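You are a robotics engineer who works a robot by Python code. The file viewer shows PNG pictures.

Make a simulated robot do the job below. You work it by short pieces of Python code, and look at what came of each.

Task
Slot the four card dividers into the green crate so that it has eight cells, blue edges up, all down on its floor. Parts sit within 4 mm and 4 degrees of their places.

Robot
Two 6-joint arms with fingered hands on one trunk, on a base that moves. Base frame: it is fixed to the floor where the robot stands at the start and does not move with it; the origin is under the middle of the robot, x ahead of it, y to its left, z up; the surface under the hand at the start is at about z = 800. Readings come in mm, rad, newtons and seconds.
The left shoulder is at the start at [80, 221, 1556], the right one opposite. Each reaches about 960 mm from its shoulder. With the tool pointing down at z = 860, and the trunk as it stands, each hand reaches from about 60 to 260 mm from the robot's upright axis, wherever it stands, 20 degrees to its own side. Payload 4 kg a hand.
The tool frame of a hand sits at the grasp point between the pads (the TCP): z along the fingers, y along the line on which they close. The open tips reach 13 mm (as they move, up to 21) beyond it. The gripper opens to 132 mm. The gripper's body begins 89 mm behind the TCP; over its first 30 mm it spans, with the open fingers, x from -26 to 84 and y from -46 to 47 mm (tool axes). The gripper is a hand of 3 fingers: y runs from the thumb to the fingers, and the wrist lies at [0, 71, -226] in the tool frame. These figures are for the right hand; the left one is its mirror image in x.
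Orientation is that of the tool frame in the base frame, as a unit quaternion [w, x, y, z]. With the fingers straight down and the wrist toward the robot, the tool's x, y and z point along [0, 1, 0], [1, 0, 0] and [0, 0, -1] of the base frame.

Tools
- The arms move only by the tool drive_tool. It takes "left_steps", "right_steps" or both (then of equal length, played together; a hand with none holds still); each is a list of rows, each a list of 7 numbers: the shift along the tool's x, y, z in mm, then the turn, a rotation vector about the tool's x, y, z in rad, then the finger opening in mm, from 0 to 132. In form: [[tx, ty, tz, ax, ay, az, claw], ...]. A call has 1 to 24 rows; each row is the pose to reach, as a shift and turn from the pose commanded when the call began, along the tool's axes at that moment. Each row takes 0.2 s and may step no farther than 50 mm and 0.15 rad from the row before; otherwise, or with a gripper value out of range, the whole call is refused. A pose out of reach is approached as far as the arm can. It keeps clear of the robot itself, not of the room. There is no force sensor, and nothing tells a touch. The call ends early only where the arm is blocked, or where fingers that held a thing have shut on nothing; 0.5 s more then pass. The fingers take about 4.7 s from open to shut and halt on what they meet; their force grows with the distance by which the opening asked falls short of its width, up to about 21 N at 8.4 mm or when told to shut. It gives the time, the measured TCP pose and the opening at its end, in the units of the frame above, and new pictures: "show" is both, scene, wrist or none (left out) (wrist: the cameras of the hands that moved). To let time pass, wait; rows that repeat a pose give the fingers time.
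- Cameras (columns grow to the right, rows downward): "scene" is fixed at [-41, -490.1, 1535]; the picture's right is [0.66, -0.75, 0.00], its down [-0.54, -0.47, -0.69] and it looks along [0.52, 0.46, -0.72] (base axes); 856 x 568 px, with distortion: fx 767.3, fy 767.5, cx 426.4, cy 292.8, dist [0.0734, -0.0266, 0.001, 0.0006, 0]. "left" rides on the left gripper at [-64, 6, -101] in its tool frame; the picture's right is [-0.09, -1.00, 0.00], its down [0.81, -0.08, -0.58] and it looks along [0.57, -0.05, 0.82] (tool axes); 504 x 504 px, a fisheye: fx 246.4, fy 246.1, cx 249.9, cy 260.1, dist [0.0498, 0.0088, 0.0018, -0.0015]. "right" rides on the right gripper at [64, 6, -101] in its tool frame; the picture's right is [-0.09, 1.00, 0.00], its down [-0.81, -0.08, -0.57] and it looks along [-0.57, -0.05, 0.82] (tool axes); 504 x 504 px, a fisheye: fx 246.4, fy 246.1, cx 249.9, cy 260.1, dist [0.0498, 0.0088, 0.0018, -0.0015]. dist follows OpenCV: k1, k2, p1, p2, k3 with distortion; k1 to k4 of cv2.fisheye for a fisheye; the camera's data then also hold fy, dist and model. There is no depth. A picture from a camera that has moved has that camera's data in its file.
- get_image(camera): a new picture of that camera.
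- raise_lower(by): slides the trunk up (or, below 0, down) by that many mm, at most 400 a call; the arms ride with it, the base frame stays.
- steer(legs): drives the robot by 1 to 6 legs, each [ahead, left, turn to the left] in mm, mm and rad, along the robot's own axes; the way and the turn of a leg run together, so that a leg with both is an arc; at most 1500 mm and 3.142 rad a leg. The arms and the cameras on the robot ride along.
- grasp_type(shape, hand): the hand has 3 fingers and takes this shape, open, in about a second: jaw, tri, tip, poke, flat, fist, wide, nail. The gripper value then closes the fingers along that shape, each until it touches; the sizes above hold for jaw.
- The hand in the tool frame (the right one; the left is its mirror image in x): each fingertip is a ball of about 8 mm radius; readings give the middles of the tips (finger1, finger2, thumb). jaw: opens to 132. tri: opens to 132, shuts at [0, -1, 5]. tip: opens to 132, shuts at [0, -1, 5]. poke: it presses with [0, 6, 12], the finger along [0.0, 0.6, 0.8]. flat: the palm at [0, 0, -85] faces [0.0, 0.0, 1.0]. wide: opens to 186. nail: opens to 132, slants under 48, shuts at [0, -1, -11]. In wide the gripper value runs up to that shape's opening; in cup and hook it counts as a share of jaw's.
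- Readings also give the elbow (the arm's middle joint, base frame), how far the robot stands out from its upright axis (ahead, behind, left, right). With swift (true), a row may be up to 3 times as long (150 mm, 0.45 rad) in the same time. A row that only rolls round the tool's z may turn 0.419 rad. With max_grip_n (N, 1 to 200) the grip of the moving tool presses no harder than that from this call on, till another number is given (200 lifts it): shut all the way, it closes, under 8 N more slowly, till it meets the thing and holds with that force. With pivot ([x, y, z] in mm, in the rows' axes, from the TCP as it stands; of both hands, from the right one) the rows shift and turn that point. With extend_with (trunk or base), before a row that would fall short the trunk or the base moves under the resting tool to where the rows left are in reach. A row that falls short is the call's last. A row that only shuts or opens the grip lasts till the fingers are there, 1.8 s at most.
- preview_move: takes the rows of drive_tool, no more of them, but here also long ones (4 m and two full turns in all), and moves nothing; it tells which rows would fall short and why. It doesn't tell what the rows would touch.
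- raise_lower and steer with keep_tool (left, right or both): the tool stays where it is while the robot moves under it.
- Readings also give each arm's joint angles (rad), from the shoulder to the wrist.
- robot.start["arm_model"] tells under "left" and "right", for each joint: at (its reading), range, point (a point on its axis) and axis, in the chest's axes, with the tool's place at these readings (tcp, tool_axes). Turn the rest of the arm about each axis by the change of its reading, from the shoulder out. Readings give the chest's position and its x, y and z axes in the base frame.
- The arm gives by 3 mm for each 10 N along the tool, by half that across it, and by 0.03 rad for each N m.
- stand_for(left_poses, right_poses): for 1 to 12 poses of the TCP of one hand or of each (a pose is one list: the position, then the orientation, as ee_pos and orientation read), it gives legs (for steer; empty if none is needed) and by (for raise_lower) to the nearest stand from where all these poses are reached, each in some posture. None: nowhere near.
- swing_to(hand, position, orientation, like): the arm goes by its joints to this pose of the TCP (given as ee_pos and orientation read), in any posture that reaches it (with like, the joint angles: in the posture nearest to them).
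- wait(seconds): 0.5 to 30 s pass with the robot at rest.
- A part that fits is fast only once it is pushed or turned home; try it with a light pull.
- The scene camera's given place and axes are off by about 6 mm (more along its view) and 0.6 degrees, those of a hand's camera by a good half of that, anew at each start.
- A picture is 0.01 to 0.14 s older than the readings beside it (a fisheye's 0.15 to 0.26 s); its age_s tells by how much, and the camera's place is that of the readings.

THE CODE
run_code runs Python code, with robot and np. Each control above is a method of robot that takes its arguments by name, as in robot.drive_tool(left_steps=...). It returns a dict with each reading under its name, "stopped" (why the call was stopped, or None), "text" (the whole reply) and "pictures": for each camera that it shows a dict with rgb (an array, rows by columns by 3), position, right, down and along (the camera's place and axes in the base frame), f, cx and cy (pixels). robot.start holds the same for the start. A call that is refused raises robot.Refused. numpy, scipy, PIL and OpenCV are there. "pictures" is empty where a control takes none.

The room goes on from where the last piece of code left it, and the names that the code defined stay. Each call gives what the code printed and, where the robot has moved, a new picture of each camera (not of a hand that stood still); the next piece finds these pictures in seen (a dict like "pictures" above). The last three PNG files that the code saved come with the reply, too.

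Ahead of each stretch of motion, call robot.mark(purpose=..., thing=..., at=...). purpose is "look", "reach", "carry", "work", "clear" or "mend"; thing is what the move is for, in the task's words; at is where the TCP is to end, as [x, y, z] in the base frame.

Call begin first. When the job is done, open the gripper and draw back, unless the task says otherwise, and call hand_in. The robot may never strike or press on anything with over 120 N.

Request:
begin()

```text
The code runs in /workdir/runs/start0.
time: 0.0
left_ee_pos: [600.6, 220.5, 941.0]
left_orientation: [-0.001, 0.707, 0.707, -0.001]
left_opening: 131.8
left_shape: jaw
left_fingertips: [[-12.1, 74.0, 4.4], [12.0, 73.6, 4.8], [-0.7, -75.4, 3.9]]
left_joint angles: [0.0, 0.682, 0.0, 0.644, 0.0, -2.023, 0.0]
left_elbow: [344.7, 220.8, 1289.7]
right_ee_pos: [567.7, -399.6, 942.4]
right_orientation: [-0.001, 0.707, 0.707, -0.001]
right_opening: 131.8
right_shape: jaw
right_fingertips: [[12.7, 72.9, 4.7], [-11.4, 74.0, 4.8], [0.0, -74.4, 3.8]]
right_joint angles: [0.311, 0.649, 0.0, 0.71, -0.218, -2.021, -0.337]
right_elbow: [325.0, -300.9, 1277.1]
trunk travel left (down, up): [-808.0, 32.0]
robot x, y, heading: [0.5, 1.9, 0.0]
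stands out: [727.0, 290.0, 292.0, 449.0]
chest position: [5.4, -0.8, 1555.6]
chest axes: [[1.0, 0.0, -0.0035], [0.0, 1.0, 0.0005], [0.0035, -0.0005, 1.0]]
at 0 s; pictures: scene, right, left
```

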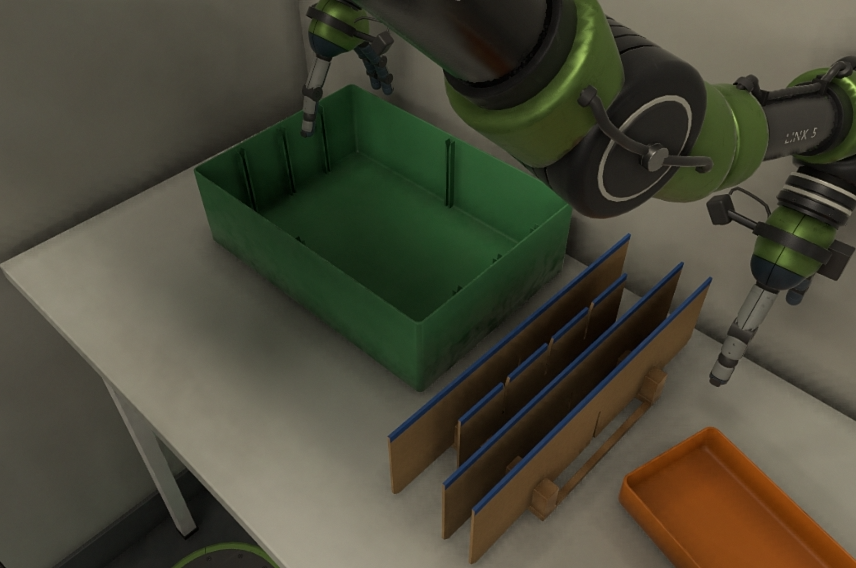

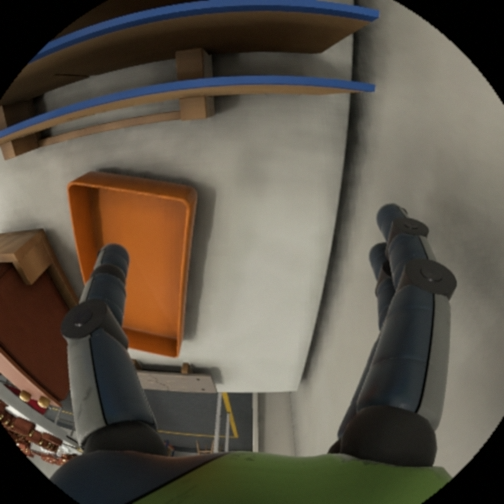

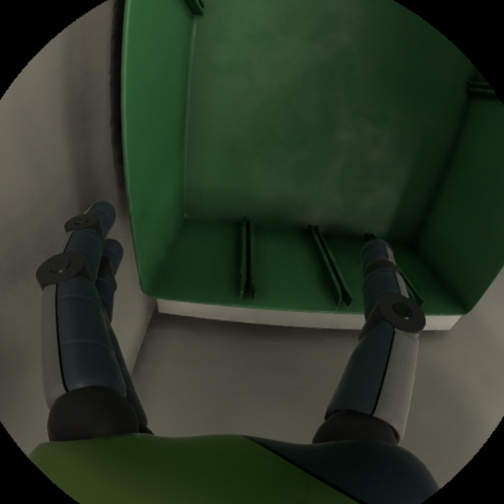

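```python
import cv2, json
from PIL import Image
S=robot.start
print(S.keys())
print(S['arm_model'])
for k,p in S['pictures'].items():
    print(k,{a:b for a,b in p.items() if a!='rgb'})
    Image.fromarray(p['rgb']).save(f's0_{k}.png')
def crop(p,box,sc,name,gain=1.0):
    im=p['rgb'] if isinstance(p,dict) else p
    x0,y0,x1,y1=box
    c=im[y0:y1,x0:x1].astype(float)
    c=np.clip(255*(c/255*gain)**0.8,0,255).astype(np.uint8)
    c=cv2.resize(c,None,fx=sc,fy=sc,interpolation=cv2.INTER_CUBIC)
    st=20 if sc>=3 else 50
    for x in range((x0//st+1)*st,x1,st):
        X=int((x-x0+.5)*sc); cv2.line(c,(X,0),(X,8),(255,255,0),1); cv2.putText(c,str(x),(X-12,20),0,0.35,(255,255,0),1)
    for y in range((y0//st+1)*st,y1,st):
        Y=int((y-y0+.5)*sc); cv2.line(c,(0,Y),(8,Y),(255,255,0),1); cv2.putText(c,str(y),(10,Y+4),0,0.35,(255,255,0),1)
    Image.fromarray(c).save(name)
P=S['pictures']
crop(P['scene'],(370,220,730,568),3,'a.png',1.5)
crop(P['scene'],(180,70,590,400),3,'b.png',1.8)
crop(P['right'],(0,0,504,504),2,'c.png',1.2)
```

```text
dict_keys(['stopped', 'text', 'time', 'left_ee_pos', 'left_orientation', 'left_opening', 'left_shape', 'left_fingertips', 'left_joint angles', 'left_elbow', 'right_ee_pos', 'right_orientation', 'right_opening', 'right_shape', 'right_fingertips', 'right_joint angles', 'right_elbow', 'trunk travel left (down, up)', 'robot x, y, heading', 'stands out', 'chest position', 'chest axes', 'pictures', 'arm_model'])
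{'left': {'at': [0.0, 0.68155, 0.0, 0.64472, 0.0, -2.02301, 0.0], 'range': [[-1.8675, 1.8675], [-1.15192, 2.16421], [0.0, 0.0], [0.03491, 2.56563], [-2.86234, 2.86234], [-2.00713, 2.00713], [-3.00197, 3.00197]], 'point': [[74.2, 221.6, 103.9], [74.6, 221.6, 0.3], [145.8, 221.6, -86.8], [341.2, 221.5, -266.1], [438.5, 221.4, -329.0], [664.3, 221.4, -384.5], [619.6, 221.4, -438.4]], 'axis': [[-0.0035, 0.0005, 1.0], [0.0, -1.0, 0.0005], [0.0, 0.0, 0.0], [0.0, -1.0, 0.0005], [-0.9711, 0.0001, 0.2386], [0.0, -1.0, 0.0004], [0.639, 0.0003, 0.7692]], 'slides': [False, False, False, False, False, False, False], 'tcp': [594.7, 221.3, -610.5], 'tool_axes': [[0.0, 1.0, -0.0005], [1.0, 0.0, 0.0049], [0.0049, -0.0005, -1.0]]}, 'right': {'at': [0.30997, 0.64909, 0.0, 0.70965, -0.21886, -2.02109, -0.33755], 'range': [[-1.8675, 1.8675], [-1.15192, 2.16421], [0.0, 0.0], [0.03491, 2.56563], [-2.86234, 2.86234], [-2.00713, 2.00713], [-3.00197, 3.00197]], 'point': [[74.2, -220.0, 104.1], [74.6, -220.1, 0.5], [139.7, -240.9, -88.9], [320.2, -298.6, -274.4], [414.7, -328.8, -334.2], [631.4, -398.2, -382.3], [586.7, -398.2, -436.2]], 'axis': [[0.0035, -0.0005, -1.0], [-0.3051, -0.9523, -0.0006], [0.0, 0.0, 0.0], [-0.3051, -0.9523, -0.0006], [0.9317, -0.2983, -0.2071], [-0.255, -0.9434, 0.2119], [-0.6383, -0.0003, -0.7698]], 'slides': [False, False, False, False, False, False, False], 'tcp': [562.0, -398.3, -608.3], 'tool_axes': [[0.0001, 1.0, -0.0005], [1.0, -0.0001, 0.0058], [0.0058, -0.0005, -1.0]]}}
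scene {'position': array([ -41. , -490.1, 1535. ]), 'right': array([ 0.6574, -0.7535,  0.    ]), 'down': array([-0.5437, -0.4744, -0.6923]), 'along': array([ 0.5217,  0.4552, -0.7216]), 'f': 767.3, 'cx': 426.4, 'cy': 292.8, 'fy': 767.5, 'dist': array([ 0.0734, -0.0266,  0.001 ,  0.0006,  0.    ]), 'model': 'radial', 'age_s': 0.04}
right {'position': array([ 574.2, -333.8, 1043.5]), 'right': array([ 0.9957, -0.0933, -0.0029]), 'down': array([-0.0746, -0.815 ,  0.5747]), 'along': array([-0.056 , -0.572 , -0.8184]), 'f': 246.4, 'cx': 249.9, 'cy': 260.1, 'fy': 246.1, 'dist': array([ 0.0498,  0.0088,  0.0018, -0.0015]), 'model': 'fisheye', 'age_s': 0.227}
left {'position': array([ 607. ,  156.2, 1041.4]), 'right': array([-9.957e-01, -9.230e-02,  4.000e-04]), 'down': array([-0.0752,  0.814 ,  0.5759]), 'along': array([-0.0535,  0.5735, -0.8176]), 'f': 246.4, 'cx': 249.9, 'cy': 260.1, 'fy': 246.1, 'dist': array([ 0.0498,  0.0088,  0.0018, -0.0015]), 'model': 'fisheye', 'age_s': 0.188}
at 0 s; pictures: a.png, b.png, c.png
```

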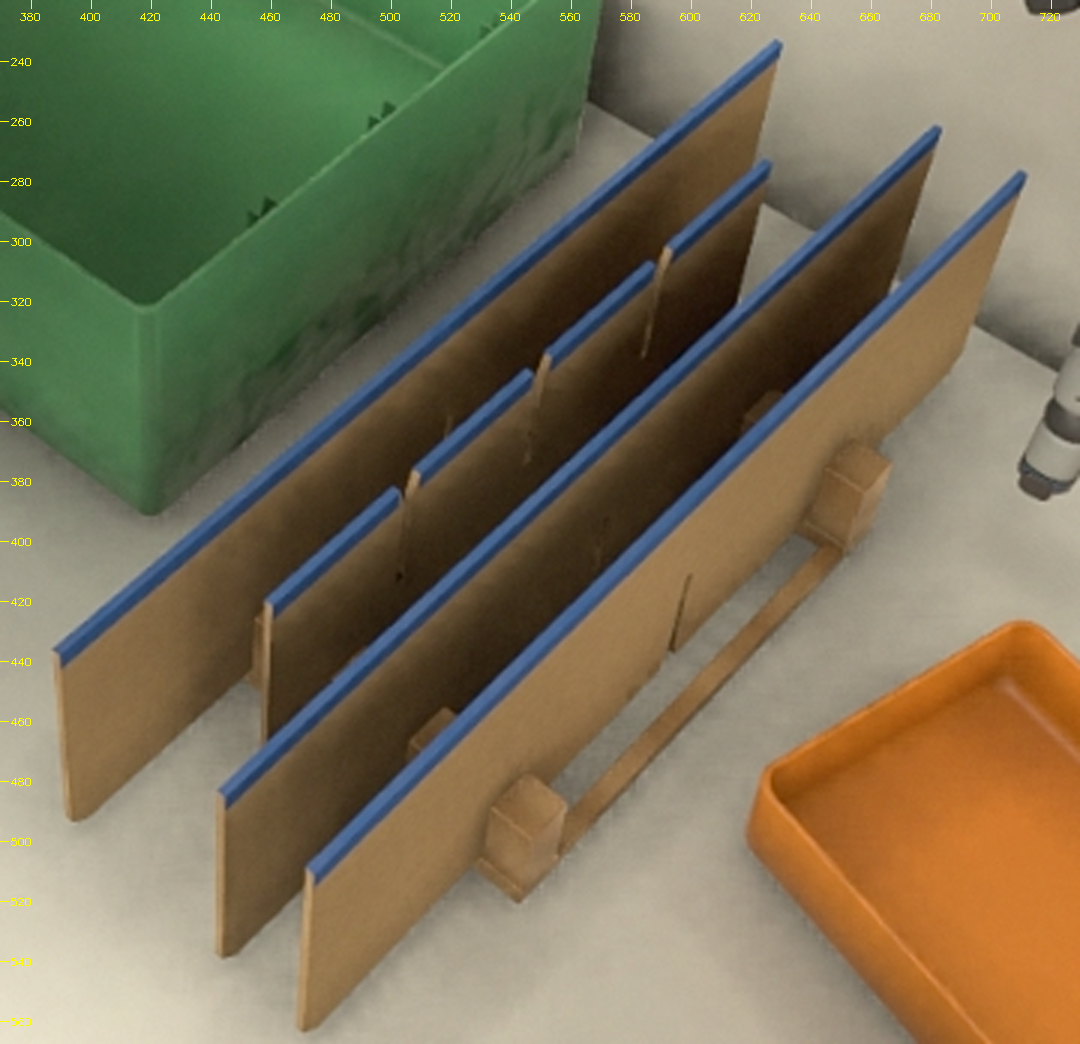

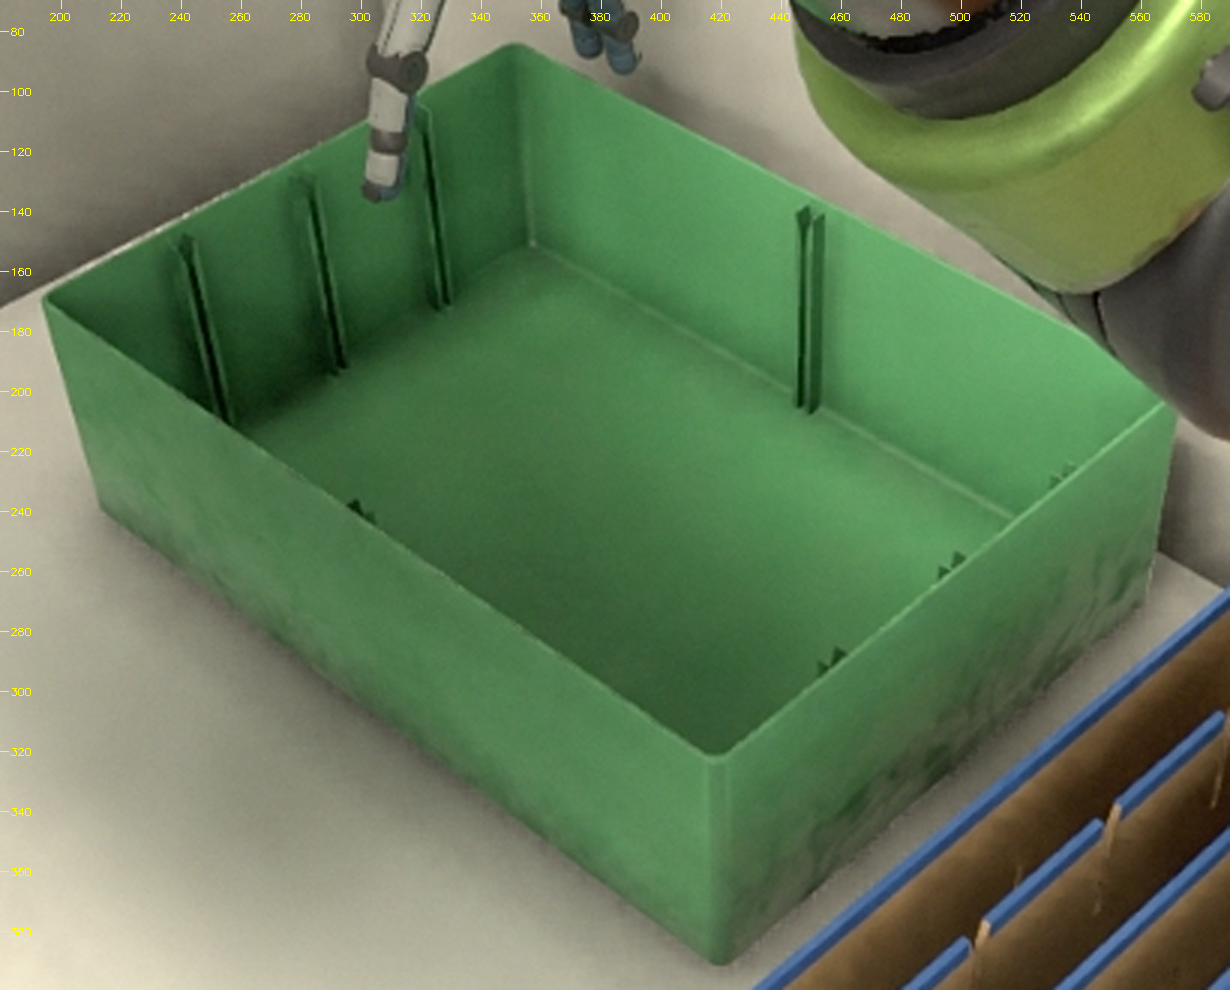

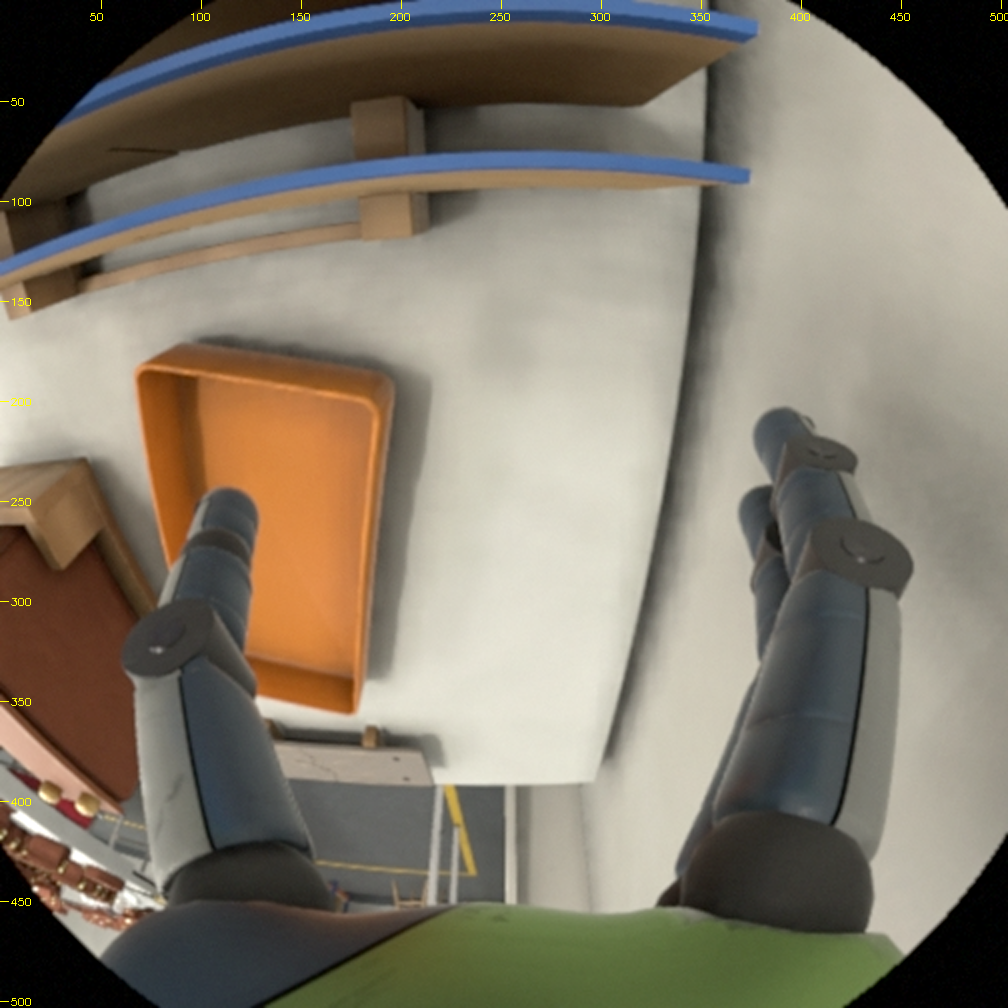

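```python
from scipy.spatial.transform import Rotation as Rot
from scipy.optimize import least_squares
np.set_printoptions(precision=2,suppress=True,linewidth=160)
def camR(p):
    M=np.array([p['right'],p['down'],p['along']],float).T
    U,_,Vt=np.linalg.svd(M); return U@Vt
def Kof(p): return np.array([[p['f'],0,p['cx']],[0,p['fy'],p['cy']],[0,0,1.]])
def rayc(p,uv):
    uv=np.array(uv,float).reshape(-1,2)
    if p['model']=='fisheye':
        x=(uv[:,0]-p['cx'])/p['f'];y=(uv[:,1]-p['cy'])/p['fy'];td=np.hypot(x,y);t=td.copy();k=p['dist']
        for i in range(20): t=td/(1+k[0]*t**2+k[1]*t**4+k[2]*t**6+k[3]*t**8)
        s=np.sin(t)/np.maximum(td,1e-9)
        d=np.c_[x*s,y*s,np.cos(t)]
    else:
        n=cv2.undistortPoints(uv.reshape(-1,1,2),Kof(p),np.array(p['dist'])).reshape(-1,2)
        d=np.c_[n,np.ones(len(n))]; d/=np.linalg.norm(d,axis=1)[:,None]
    return d
def ray(p,uv): return rayc(p,uv)@camR(p).T
def projc(p,c):
    if p['model']=='fisheye':
        r=np.hypot(c[:,0],c[:,1]);t=np.arctan2(r,c[:,2]);k=p['dist']
        td=t*(1+k[0]*t**2+k[1]*t**4+k[2]*t**6+k[3]*t**8);s=td/np.maximum(r,1e-9)
        return np.c_[p['cx']+p['f']*c[:,0]*s,p['cy']+p['fy']*c[:,1]*s]
    x=c[:,0]/c[:,2];y=c[:,1]/c[:,2];k1,k2,p1,p2,k3=p['dist'];r2=x*x+y*y;s=1+k1*r2+k2*r2**2+k3*r2**3
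    return np.c_[p['cx']+p['f']*(x*s+2*p1*x*y+p2*(r2+2*x*x)),p['cy']+p['fy']*(y*s+p1*(r2+2*y*y)+2*p2*x*y)]
def proj(p,X):
    X=np.array(X,float).reshape(-1,3)
    return projc(p,(X-p['position'])@camR(p))
def onpl(p,uv,z,ax=2):
    d=ray(p,uv);o=np.array(p['position']);return o+d*((z-o[ax])/d[:,ax])[:,None]
def tri(obs):
    A=np.zeros((3,3));b=np.zeros(3)
    for p,uv in obs:
        d=ray(p,uv)[0];M=np.eye(3)-np.outer(d,d);A+=M;b+=M@p['position']
    X=np.linalg.solve(A,b)
    return X,[ (proj(p,X)[0]-uv).round(1) for p,uv in obs]
sc=P['scene']
A=lambda x,y:(370+x/3-.5,220+y/3-.5)
B=lambda x,y:(180+x/3-.5,70+y/3-.5)
print('card D far top',tri([(sc,A(1023,174)),(P['right'],(374.5,87))]))
print('card C far top',tri([(sc,A(938,128)),(P['right'],(378.5,13))]))
print('crate inner floor corner',tri([(sc,B(532,244)),(P['left'],(185,217))]))
print('crate rim corner',tri([(sc,B(515,42)),(P['left'],(143,293))]))
print('crate rim corner near-left',tri([(sc,B(44,297)),(P['left'],(466,314))]))
for z in (800,):
    print('crate bottom',onpl(sc,[B(100,507),B(720,966),B(1145,598)],z))
    print('card bottom',onpl(sc,[A(72,822),A(224,957),A(303,1031)],z+6))
for z in (890,900,910,920):
    print(z,'crate rim',onpl(sc,[B(44,297),B(716,760),B(1178,403),B(515,42)],z))
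    print('card top',onpl(sc,[A(57,651),A(778,42),A(268,597),A(768,161),A(222,792),A(938,128),A(310,868),A(1023,174)],z))
```

```text
card D far top (array([ 637.43, -324.63,  914.08]), [array([-0.2, -0. ]), array([0.1, 0.5])])
card C far top (array([ 639.43, -287.58,  914.73]), [array([-0.9, -0.9]), array([-0.6,  2.9])])
crate inner floor corner (array([671.31, 283.01, 783.2 ]), [array([0.2, 0. ]), array([0.1, 0.2])])
crate rim corner (array([685.95, 301.01, 894.16]), [array([-0.6, -0.5]), array([-0.3, -1.3])])
crate rim corner near-left (array([378.73, 285.58, 915.49]), [array([-1.8, -2.6]), array([-0.4, -3.9])])
crate bottom [[ 371.88  271.59  800.  ]
 [ 363.43 -126.42  800.  ]
 [ 645.51 -135.25  800.  ]]
card bottom [[ 243.81 -195.8   806.  ]
 [ 240.94 -267.66  806.  ]
 [ 238.61 -303.26  806.  ]]
890 crate rim [[ 394.06  311.01  890.  ]
 [ 384.04 -106.99  890.  ]
 [ 671.73 -120.78  890.  ]
 [ 690.23  304.41  890.  ]]
card top [[ 253.01 -184.01  890.  ]
 [ 669.28 -206.38  890.  ]
 [ 314.91 -222.8   890.  ]
 [ 605.23 -240.16  890.  ]
 [ 249.33 -258.02  890.  ]
 [ 665.8  -281.11  890.  ]
 [ 247.38 -294.69  890.  ]
 [ 663.84 -318.45  890.  ]]
900 crate rim [[ 387.32  298.59  900.  ]
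 [ 377.45 -112.93  900.  ]
 [ 660.68 -126.5   900.  ]
 [ 678.9   292.1   900.  ]]
card top [[ 248.45 -188.76  900.  ]
 [ 658.27 -210.78  900.  ]
 [ 309.39 -226.94  900.  ]
 [ 595.21 -244.04  900.  ]
 [ 244.83 -261.61  900.  ]
 [ 654.84 -284.35  900.  ]
 [ 242.91 -297.72  900.  ]
 [ 652.91 -321.11  900.  ]]
910 crate rim [[ 380.57  286.17  910.  ]
 [ 370.86 -118.87  910.  ]
 [ 649.63 -132.23  910.  ]
 [ 667.56  279.78  910.  ]]
card top [[ 243.89 -193.5   910.  ]
 [ 647.26 -215.18  910.  ]
 [ 303.87 -231.08  910.  ]
 [ 585.19 -247.91  910.  ]
 [ 240.33 -265.21  910.  ]
 [ 643.89 -287.59  910.  ]
 [ 238.43 -300.75  910.  ]
 [ 641.99 -323.77  910.  ]]
920 crate rim [[ 373.83  273.75  920.  ]
 [ 364.27 -124.81  920.  ]
 [ 638.58 -137.95  920.  ]
 [ 656.22  267.46  920.  ]]
card top [[ 239.33 -198.25  920.  ]
 [ 636.24 -219.58  920.  ]
 [ 298.36 -235.23  920.  ]
 [ 575.18 -251.79  920.  ]
 [ 235.83 -268.81  920.  ]
 [ 632.93 -290.83  920.  ]
 [ 233.96 -303.78  920.  ]
 [ 631.06 -326.43  920.  ]]
at 0 s; pictures: none, as the robot has not moved
```

```python
AM=S['arm_model']
def fk(hand,q,chest=None,pts=False):
    m=AM[hand]; R=np.eye(3); t=np.zeros(3); out=[]
    for i in range(7):
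        a=np.array(m['axis'][i]); p=np.array(m['point'][i])
        out.append(R@p+t)
        if np.linalg.norm(a)<.5: continue
        Ri=Rot.from_rotvec(a/np.linalg.norm(a)*(q[i]-m['at'][i])).as_matrix()
        t=R@(p-Ri@p)+t; R=R@Ri
    C=np.array(S['chest axes']).T; c=np.array(S['chest position'] if chest is None else chest)
    pos=C@(R@np.array(m['tcp'])+t)+c; Rt=C@R@np.array(m['tool_axes']).T
    if pts: return pos,Rt,[C@o+c for o in out]
    return pos,Rt
def q2R(q): return Rot.from_quat([q[1],q[2],q[3],q[0]]).as_matrix()
def R2q(R): x=Rot.from_matrix(R).as_quat(); return [x[3],x[0],x[1],x[2]]
R0=np.array([[0,1,0],[1,0,0],[0,0,-1.]]).T
def Rz(d): return Rot.from_euler('z',d,degrees=True).as_matrix()
def Ryaw(d): return Rz(d)@R0
idx=[0,1,3,4,5,6]
def ik(hand,pos,R,q0,chest=None):
    rg=np.array(AM[hand]['range'])[idx]
    def f(x):
        q=np.zeros(7);q[idx]=x;p,Rr=fk(hand,q,chest)
        return np.r_[p-pos,300*Rot.from_matrix(Rr@R.T).as_rotvec()]
    r=least_squares(f,np.clip(np.array(q0)[idx],rg[:,0]+1e-4,rg[:,1]-1e-4),bounds=(rg[:,0],rg[:,1]))
    q=np.zeros(7);q[idx]=r.x;return q,np.linalg.norm(r.fun)
print(fk('right',S['right_joint angles']))
for hand in ('right','left'):
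  for name,pos,yaws in [('rack',[445,-240,895],(87,-93)),('rackup',[445,-240,1040],(87,-93)),('rackD',[440,-313,895],(87,-93)),('rackDup',[440,-313,1040],(87,-93)),('crate',[520,85,1040],(88,-92,178,-182,-2)),('crate',[520,85,885],(88,-92,178,-182,-2)),('crate',[450,85,1040],(178,-182,-2)),('crate',[590,85,1040],(178,-182,-2)),('crate',[590,85,885],(178,-182,-2))]:
    for y in yaws:
        q=np.array(S[hand+'_joint angles'])
        for s in np.linspace(.2,1,5):
            q,e=ik(hand,np.array(S[hand+'_ee_pos'])*(1-s)+s*np.array(pos),Ryaw(y*s),q)
        print(hand,name,pos,y,q,round(e,1),fk(hand,q,pts=True)[2][3].round())
```

```text
(array([ 565.22, -399.18,  945.15]), array([[ 0.,  1.,  0.],
       [ 1., -0.,  0.],
       [ 0.,  0., -1.]]))
right rack [445, -240, 895] 87 [-0.14 -0.01  0.    1.52 -0.69 -1.64 -1.38] 0.0 [ 113. -216. 1180.]
right rack [445, -240, 895] -93 [ 0.24 -0.01  0.    1.52  0.69 -1.64  1.38] 0.0 [ 112. -229. 1180.]
right rackup [445, -240, 1040] 87 [-0.14  0.    0.    1.93 -0.75 -1.96 -1.67] 0.0 [ 118. -216. 1181.]
right rackup [445, -240, 1040] -93 [ 0.24  0.    0.    1.93  0.75 -1.96  1.67] 0.0 [ 118. -230. 1181.]
right rackD [440, -313, 895] 87 [ 0.06 -0.03  0.    1.54 -0.7  -1.52 -1.54] 0.0 [ 105. -222. 1180.]
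right rackD [440, -313, 895] -93 [ 0.43  0.04  0.    1.46  0.65 -1.75  1.23] 0.0 [ 128. -243. 1183.]
right rackDup [440, -313, 1040] 87 [ 0.06 -0.02  0.    1.95 -0.73 -1.84 -1.81] 0.0 [ 111. -223. 1180.]
right rackDup [440, -313, 1040] -93 [ 0.41  0.03  0.    1.87  0.73 -2.01  1.52] 18.0 [ 124. -240. 1182.]
right crate [520, 85, 1040] 88 [-0.69  0.63  0.    0.98 -0.57 -2.01 -1.01] 30.0 [ 272.  -61. 1274.]
right crate [520, 85, 1040] -92 [-0.49  0.33  0.    1.51  0.59 -1.46  2.15] 0.0 [ 218. -147. 1213.]
right crate [520, 85, 1040] 178 [-0.7   0.29  0.    1.57 -0.46 -1.32 -2.42] 0.0 [ 189. -130. 1207.]
right crate [520, 85, 1040] -182 [-0.35  0.15  0.    1.63  0.25 -1.    3.  ] 193.2 [ 169. -188. 1191.]
right crate [520, 85, 1040] -2 [-0.54  0.88  0.    0.49  0.4  -2.01  0.64] 43.8 [ 348.  -60. 1345.]
right crate [520, 85, 885] 88 [-0.7   0.81  0.    0.21 -0.49 -1.53 -0.68] 8.9 [ 308.  -27. 1326.]
right crate [520, 85, 885] -92 [-0.49  0.37  0.    0.99  0.68 -1.07  1.85] 0.0 [ 230. -140. 1220.]
right crate [520, 85, 885] 178 [-0.7   0.31  0.    1.07 -0.57 -0.91 -2.16] 0.0 [ 197. -124. 1211.]
right crate [520, 85, 885] -182 [-0.48  0.73  0.    0.03  0.56 -0.03  3.  ] 138.7 [ 328.  -93. 1302.]
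right crate [520, 85, 885] -2 [-0.54  0.82  0.    0.21  0.36 -1.61  0.48] 17.2 [ 338.  -67. 1328.]
right crate [450, 85, 1040] 178 [-0.8   0.15  0.    1.75 -0.5  -1.41 -2.35] 0.0 [ 145. -154. 1191.]
right crate [450, 85, 1040] -182 [-0.35 -0.06  0.    1.84  0.3  -0.98  3.  ] 206.5 [  96. -215. 1179.]
right crate [450, 85, 1040] -2 [-0.64  0.46  0.    1.15  0.49 -2.01  0.86] 80.5 [ 242. -101. 1237.]
right crate [590, 85, 1040] 178 [-0.61  0.44  0.    1.34 -0.43 -1.22 -2.46] 0.0 [ 239. -109. 1233.]
right crate [590, 85, 1040] -182 [-0.34  0.36  0.    1.35  0.24 -0.96  3.  ] 179.0 [ 239. -165. 1219.]
right crate [590, 85, 1040] -2 [-0.48  0.95  0.    0.43  0.35 -1.99  0.56] 0.0 [ 369.  -70. 1367.]
right crate [590, 85, 885] 178 [-0.61  0.53  0.    0.73 -0.6  -0.76 -2.16] 0.0 [ 263.  -93. 1252.]
right crate [590, 85, 885] -182 [-0.42  0.79  0.    0.03  0.5  -0.07  3.  ] 116.2 [ 348. -100. 1319.]
right crate [590, 85, 885] -2 [-0.48  0.86  0.    0.21  0.32 -1.59  0.44] 57.4 [ 354.  -77. 1340.]
left rack [445, -240, 895] 87 [-0.81  0.51  0.    0.79  0.64 -0.89  2.02] 0.0 [ 229.   63. 1247.]
left rack [445, -240, 895] -93 [-0.97  0.86  0.    0.21 -0.4  -1.57 -0.55] 44.5 [ 255.  -35. 1341.]
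left rackup [445, -240, 1040] 87 [-0.81  0.44  0.    1.34  0.51 -1.29  2.31] 0.0 [ 213.   80. 1233.]
left rackup [445, -240, 1040] -93 [-0.97  0.86  0.    0.59 -0.44 -2.01 -0.73] 2.6 [ 254.  -35. 1341.]
left rackD [440, -313, 895] 87 [-0.91  0.83  0.    0.21  0.8  -0.62  1.86] 9.9 [ 266.  -17. 1331.]
left rackD [440, -313, 895] -93 [-1.03  0.9   0.    0.21 -0.36 -1.55 -0.49] 84.4 [ 242.  -52. 1352.]
left rackDup [440, -313, 1040] 87 [-0.91  0.61  0.    1.07  0.48 -1.15  2.34] 0.0 [ 231.   28. 1269.]
left rackDup [440, -313, 1040] -93 [-1.04  1.07  0.    0.21 -0.38 -1.81 -0.58] 30.1 [ 257.  -79. 1411.]
left crate [520, 85, 1040] 88 [-0.15  0.2   0.    1.69  0.71 -1.74  1.86] 0.0 [ 189.  205. 1195.]
left crate [520, 85, 1040] -92 [-0.43  0.28  0.    1.55 -0.72 -2.01 -1.44] 10.1 [ 208.  161. 1206.]
left crate [520, 85, 1040] 178 [-0.14  0.01  0.    1.88  0.16 -1.17  3.  ] 94.1 [ 121.  215. 1181.]
left crate [520, 85, 1040] -182 [-0.35  0.05  0.    1.87 -0.21 -1.25 -2.83] 0.0 [ 135.  201. 1183.]
left crate [520, 85, 1040] -2 [-0.26  1.06  0.    0.03  0.15 -1.96  0.22] 90.5 [ 414.  131. 1406.]
left crate [520, 85, 885] 88 [-0.15  0.21  0.    1.22  0.71 -1.39  1.56] 0.0 [ 193.  204. 1196.]
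left crate [520, 85, 885] -92 [-0.44  0.32  0.    1.06 -0.64 -1.68 -1.14] 0.0 [ 220.  155. 1212.]
left crate [520, 85, 885] 178 [-0.15  0.02  0.    1.41  0.21 -0.71  3.  ] 77.4 [ 126.  214. 1182.]
left crate [520, 85, 885] -182 [-0.35  0.05  0.    1.42 -0.27 -0.81 -2.71] 0.0 [ 133.  202. 1183.]
left crate [520, 85, 885] -2 [-0.26  0.5   0.    0.79  0.16 -1.96  0.24] 0.0 [ 284.  165. 1244.]
left crate [450, 85, 1040] 178 [-0.12 -0.19  0.    2.07  0.18 -1.15  3.  ] 99.3 [  48.  225. 1180.]
left crate [450, 85, 1040] -182 [-0.42 -0.12  0.    2.05 -0.25 -1.28 -2.77] 0.0 [  75.  223. 1179.]
left crate [450, 85, 1040] -2 [-0.3   1.01  0.    0.03  0.18 -2.    0.26] 136.3 [ 402.  120. 1387.]
left crate [590, 85, 1040] 178 [-0.14  0.2   0.    1.65  0.14 -1.13  3.  ] 87.9 [ 190.  205. 1196.]
left crate [590, 85, 1040] -182 [-0.29  0.23  0.    1.65 -0.18 -1.2  -2.88] 0.0 [ 196.  186. 1199.]
left crate [590, 85, 1040] -2 [-0.23  1.11  0.    0.03  0.13 -1.91  0.19] 43.0 [ 423.  139. 1421.]
left crate [590, 85, 885] 178 [-0.15  0.23  0.    1.15  0.2  -0.66  3.  ] 70.6 [ 202.  203. 1200.]
left crate [590, 85, 885] -182 [-0.29  0.24  0.    1.17 -0.24 -0.75 -2.76] 0.0 [ 202.  184. 1201.]
left crate [590, 85, 885] -2 [-0.23  0.83  0.    0.21  0.13 -1.69  0.17] 19.0 [ 373.  151. 1329.]
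at 0 s; pictures: none, as the robot has not moved
```

```python
crop(P['left'],(130,190,480,340),4,'a.png',2.5)
crop(P['left'],(0,0,504,504),2,'b.png',2.0)
crop(P['scene'],(420,120,580,300),6,'c.png',1.8)
```

```text
at 0 s; pictures: a.png, b.png, c.png
```

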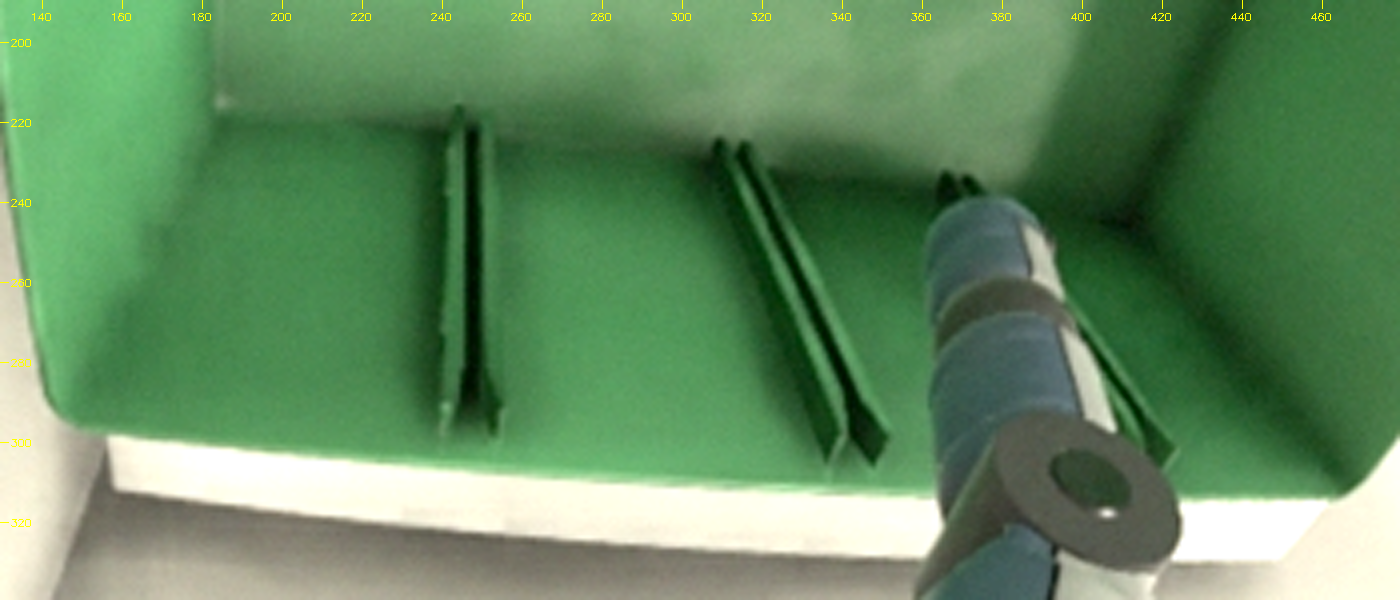

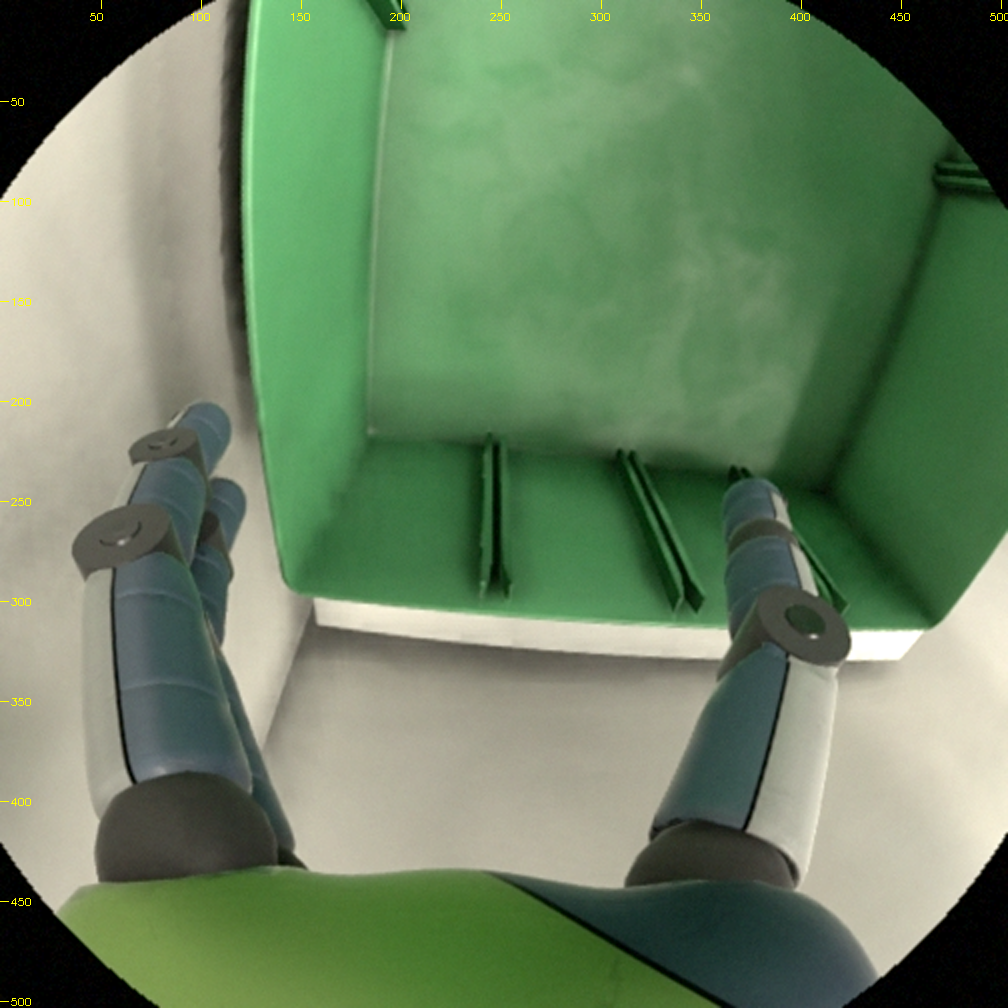

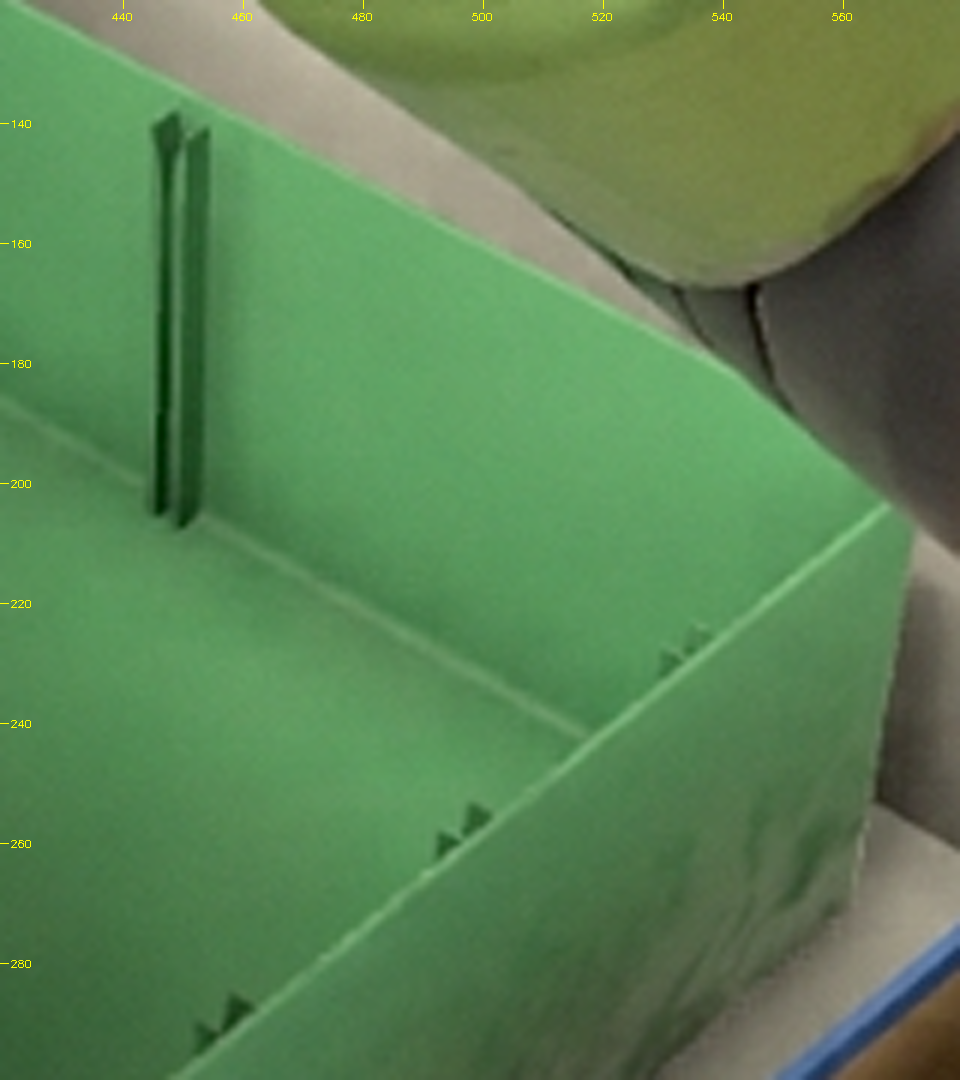

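```python
def Rlean(yaw,lean): return Ryaw(yaw)@Rot.from_euler('y',lean,degrees=True).as_matrix()
for lean in (0,-8,-12,-16):
    R=Rlean(88,lean); print('lean',lean,R[:,2])
    for pos in ([443,-240,895],[443,-240,1030],[520,82,1030],[520,82,1000],[520,82,880],[485,82,1030],[485,82,880]):
        q,e=ik('right',np.array(pos),R,[-.5,.5,0,1.1,-.6,-1.7,-1.1]); print(pos,q,round(e,1),fk('right',q,pts=True)[2][3].round())
crop(P['scene'],(190,70,410,250),5,'a.png',2.0)
crop(P['scene'],(600,220,830,400),5,'b.png',1.5)
crop(P['scene'],(370,300,570,568),4,'c.png',1.5)
```

```text
lean 0 [ 0.  0. -1.]
[443, -240, 895] [-0.14 -0.02  0.    1.53 -0.69 -1.63 -1.4 ] 0.0 [ 110. -217. 1180.]
[443, -240, 1030] [-0.14 -0.01  0.    1.91 -0.74 -1.93 -1.66] 0.0 [ 113. -216. 1180.]
[520, 82, 1030] [-0.69  0.61  0.    0.99 -0.57 -2.01 -1.  ] 23.8 [ 269.  -64. 1270.]
[520, 82, 1000] [-0.7   0.58  0.    0.98 -0.56 -2.01 -0.96] 3.1 [ 262.  -67. 1264.]
[520, 82, 880] [-0.7   0.81  0.    0.21 -0.5  -1.52 -0.68] 10.1 [ 307.  -30. 1324.]
[485, 82, 1030] [-0.72  0.51  0.    1.11 -0.56 -2.01 -1.  ] 43.6 [ 243.  -77. 1248.]
[485, 82, 880] [-0.74  0.64  0.    0.51 -0.48 -1.67 -0.72] 0.0 [ 268.  -48. 1278.]
lean -8 [ 0.14 -0.   -0.99]
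[443, -240, 895] [-0.16 -0.1   0.    1.61 -0.71 -1.54 -1.29] 0.0 [  79. -221. 1179.]
[443, -240, 1030] [-0.16 -0.09  0.    1.99 -0.74 -1.84 -1.56] 0.0 [  82. -221. 1179.]
[520, 82, 1030] [-0.73  0.5   0.    1.18 -0.64 -2.01 -0.95] 15.7 [ 239.  -79. 1245.]
[520, 82, 1000] [-0.74  0.5   0.    1.12 -0.63 -1.99 -0.9 ] 0.0 [ 237.  -78. 1245.]
[520, 82, 880] [-0.74  0.68  0.    0.43 -0.56 -1.57 -0.61] 0.0 [ 277.  -41. 1289.]
[485, 82, 1030] [-0.77  0.41  0.    1.29 -0.64 -2.01 -0.94] 33.0 [ 213.  -93. 1227.]
[485, 82, 880] [-0.78  0.52  0.    0.73 -0.55 -1.7  -0.65] 0.0 [ 235.  -66. 1249.]
lean -12 [ 0.21 -0.01 -0.98]
[443, -240, 895] [-0.17 -0.14  0.    1.64 -0.73 -1.49 -1.23] 0.0 [  65. -223. 1179.]
[443, -240, 1030] [-0.17 -0.14  0.    2.03 -0.74 -1.78 -1.5 ] 0.0 [  67. -223. 1179.]
[520, 82, 1030] [-0.75  0.46  0.    1.24 -0.68 -2.01 -0.92] 9.9 [ 226.  -83. 1237.]
[520, 82, 1000] [-0.76  0.46  0.    1.17 -0.66 -1.97 -0.86] 0.0 [ 226.  -82. 1237.]
[520, 82, 880] [-0.76  0.61  0.    0.56 -0.6  -1.6  -0.58] 0.0 [ 258.  -52. 1270.]
[485, 82, 1030] [-0.79  0.37  0.    1.35 -0.68 -2.01 -0.9 ] 26.5 [ 201.  -98. 1220.]
[485, 82, 880] [-0.81  0.48  0.    0.79 -0.59 -1.7  -0.6 ] 0.0 [ 223.  -73. 1240.]
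lean -16 [ 0.28 -0.01 -0.96]
[443, -240, 895] [-0.18 -0.18  0.    1.66 -0.75 -1.43 -1.17] 0.0 [  51. -226. 1180.]
[443, -240, 1030] [-0.18 -0.18  0.    2.06 -0.75 -1.72 -1.44] 0.0 [  51. -226. 1180.]
[520, 82, 1030] [-0.78  0.43  0.    1.29 -0.72 -2.01 -0.88] 3.4 [ 216.  -87. 1230.]
[520, 82, 1000] [-0.78  0.43  0.    1.21 -0.7  -1.95 -0.82] 0.0 [ 216.  -87. 1231.]
[520, 82, 880] [-0.78  0.56  0.    0.64 -0.64 -1.6  -0.54] 0.0 [ 244.  -59. 1257.]
[485, 82, 1030] [-0.82  0.34  0.    1.39 -0.72 -2.01 -0.86] 19.5 [ 191. -103. 1216.]
[485, 82, 880] [-0.83  0.44  0.    0.84 -0.62 -1.69 -0.55] 0.0 [ 211.  -78. 1233.]
at 0 s; pictures: a.png, b.png, c.png
```

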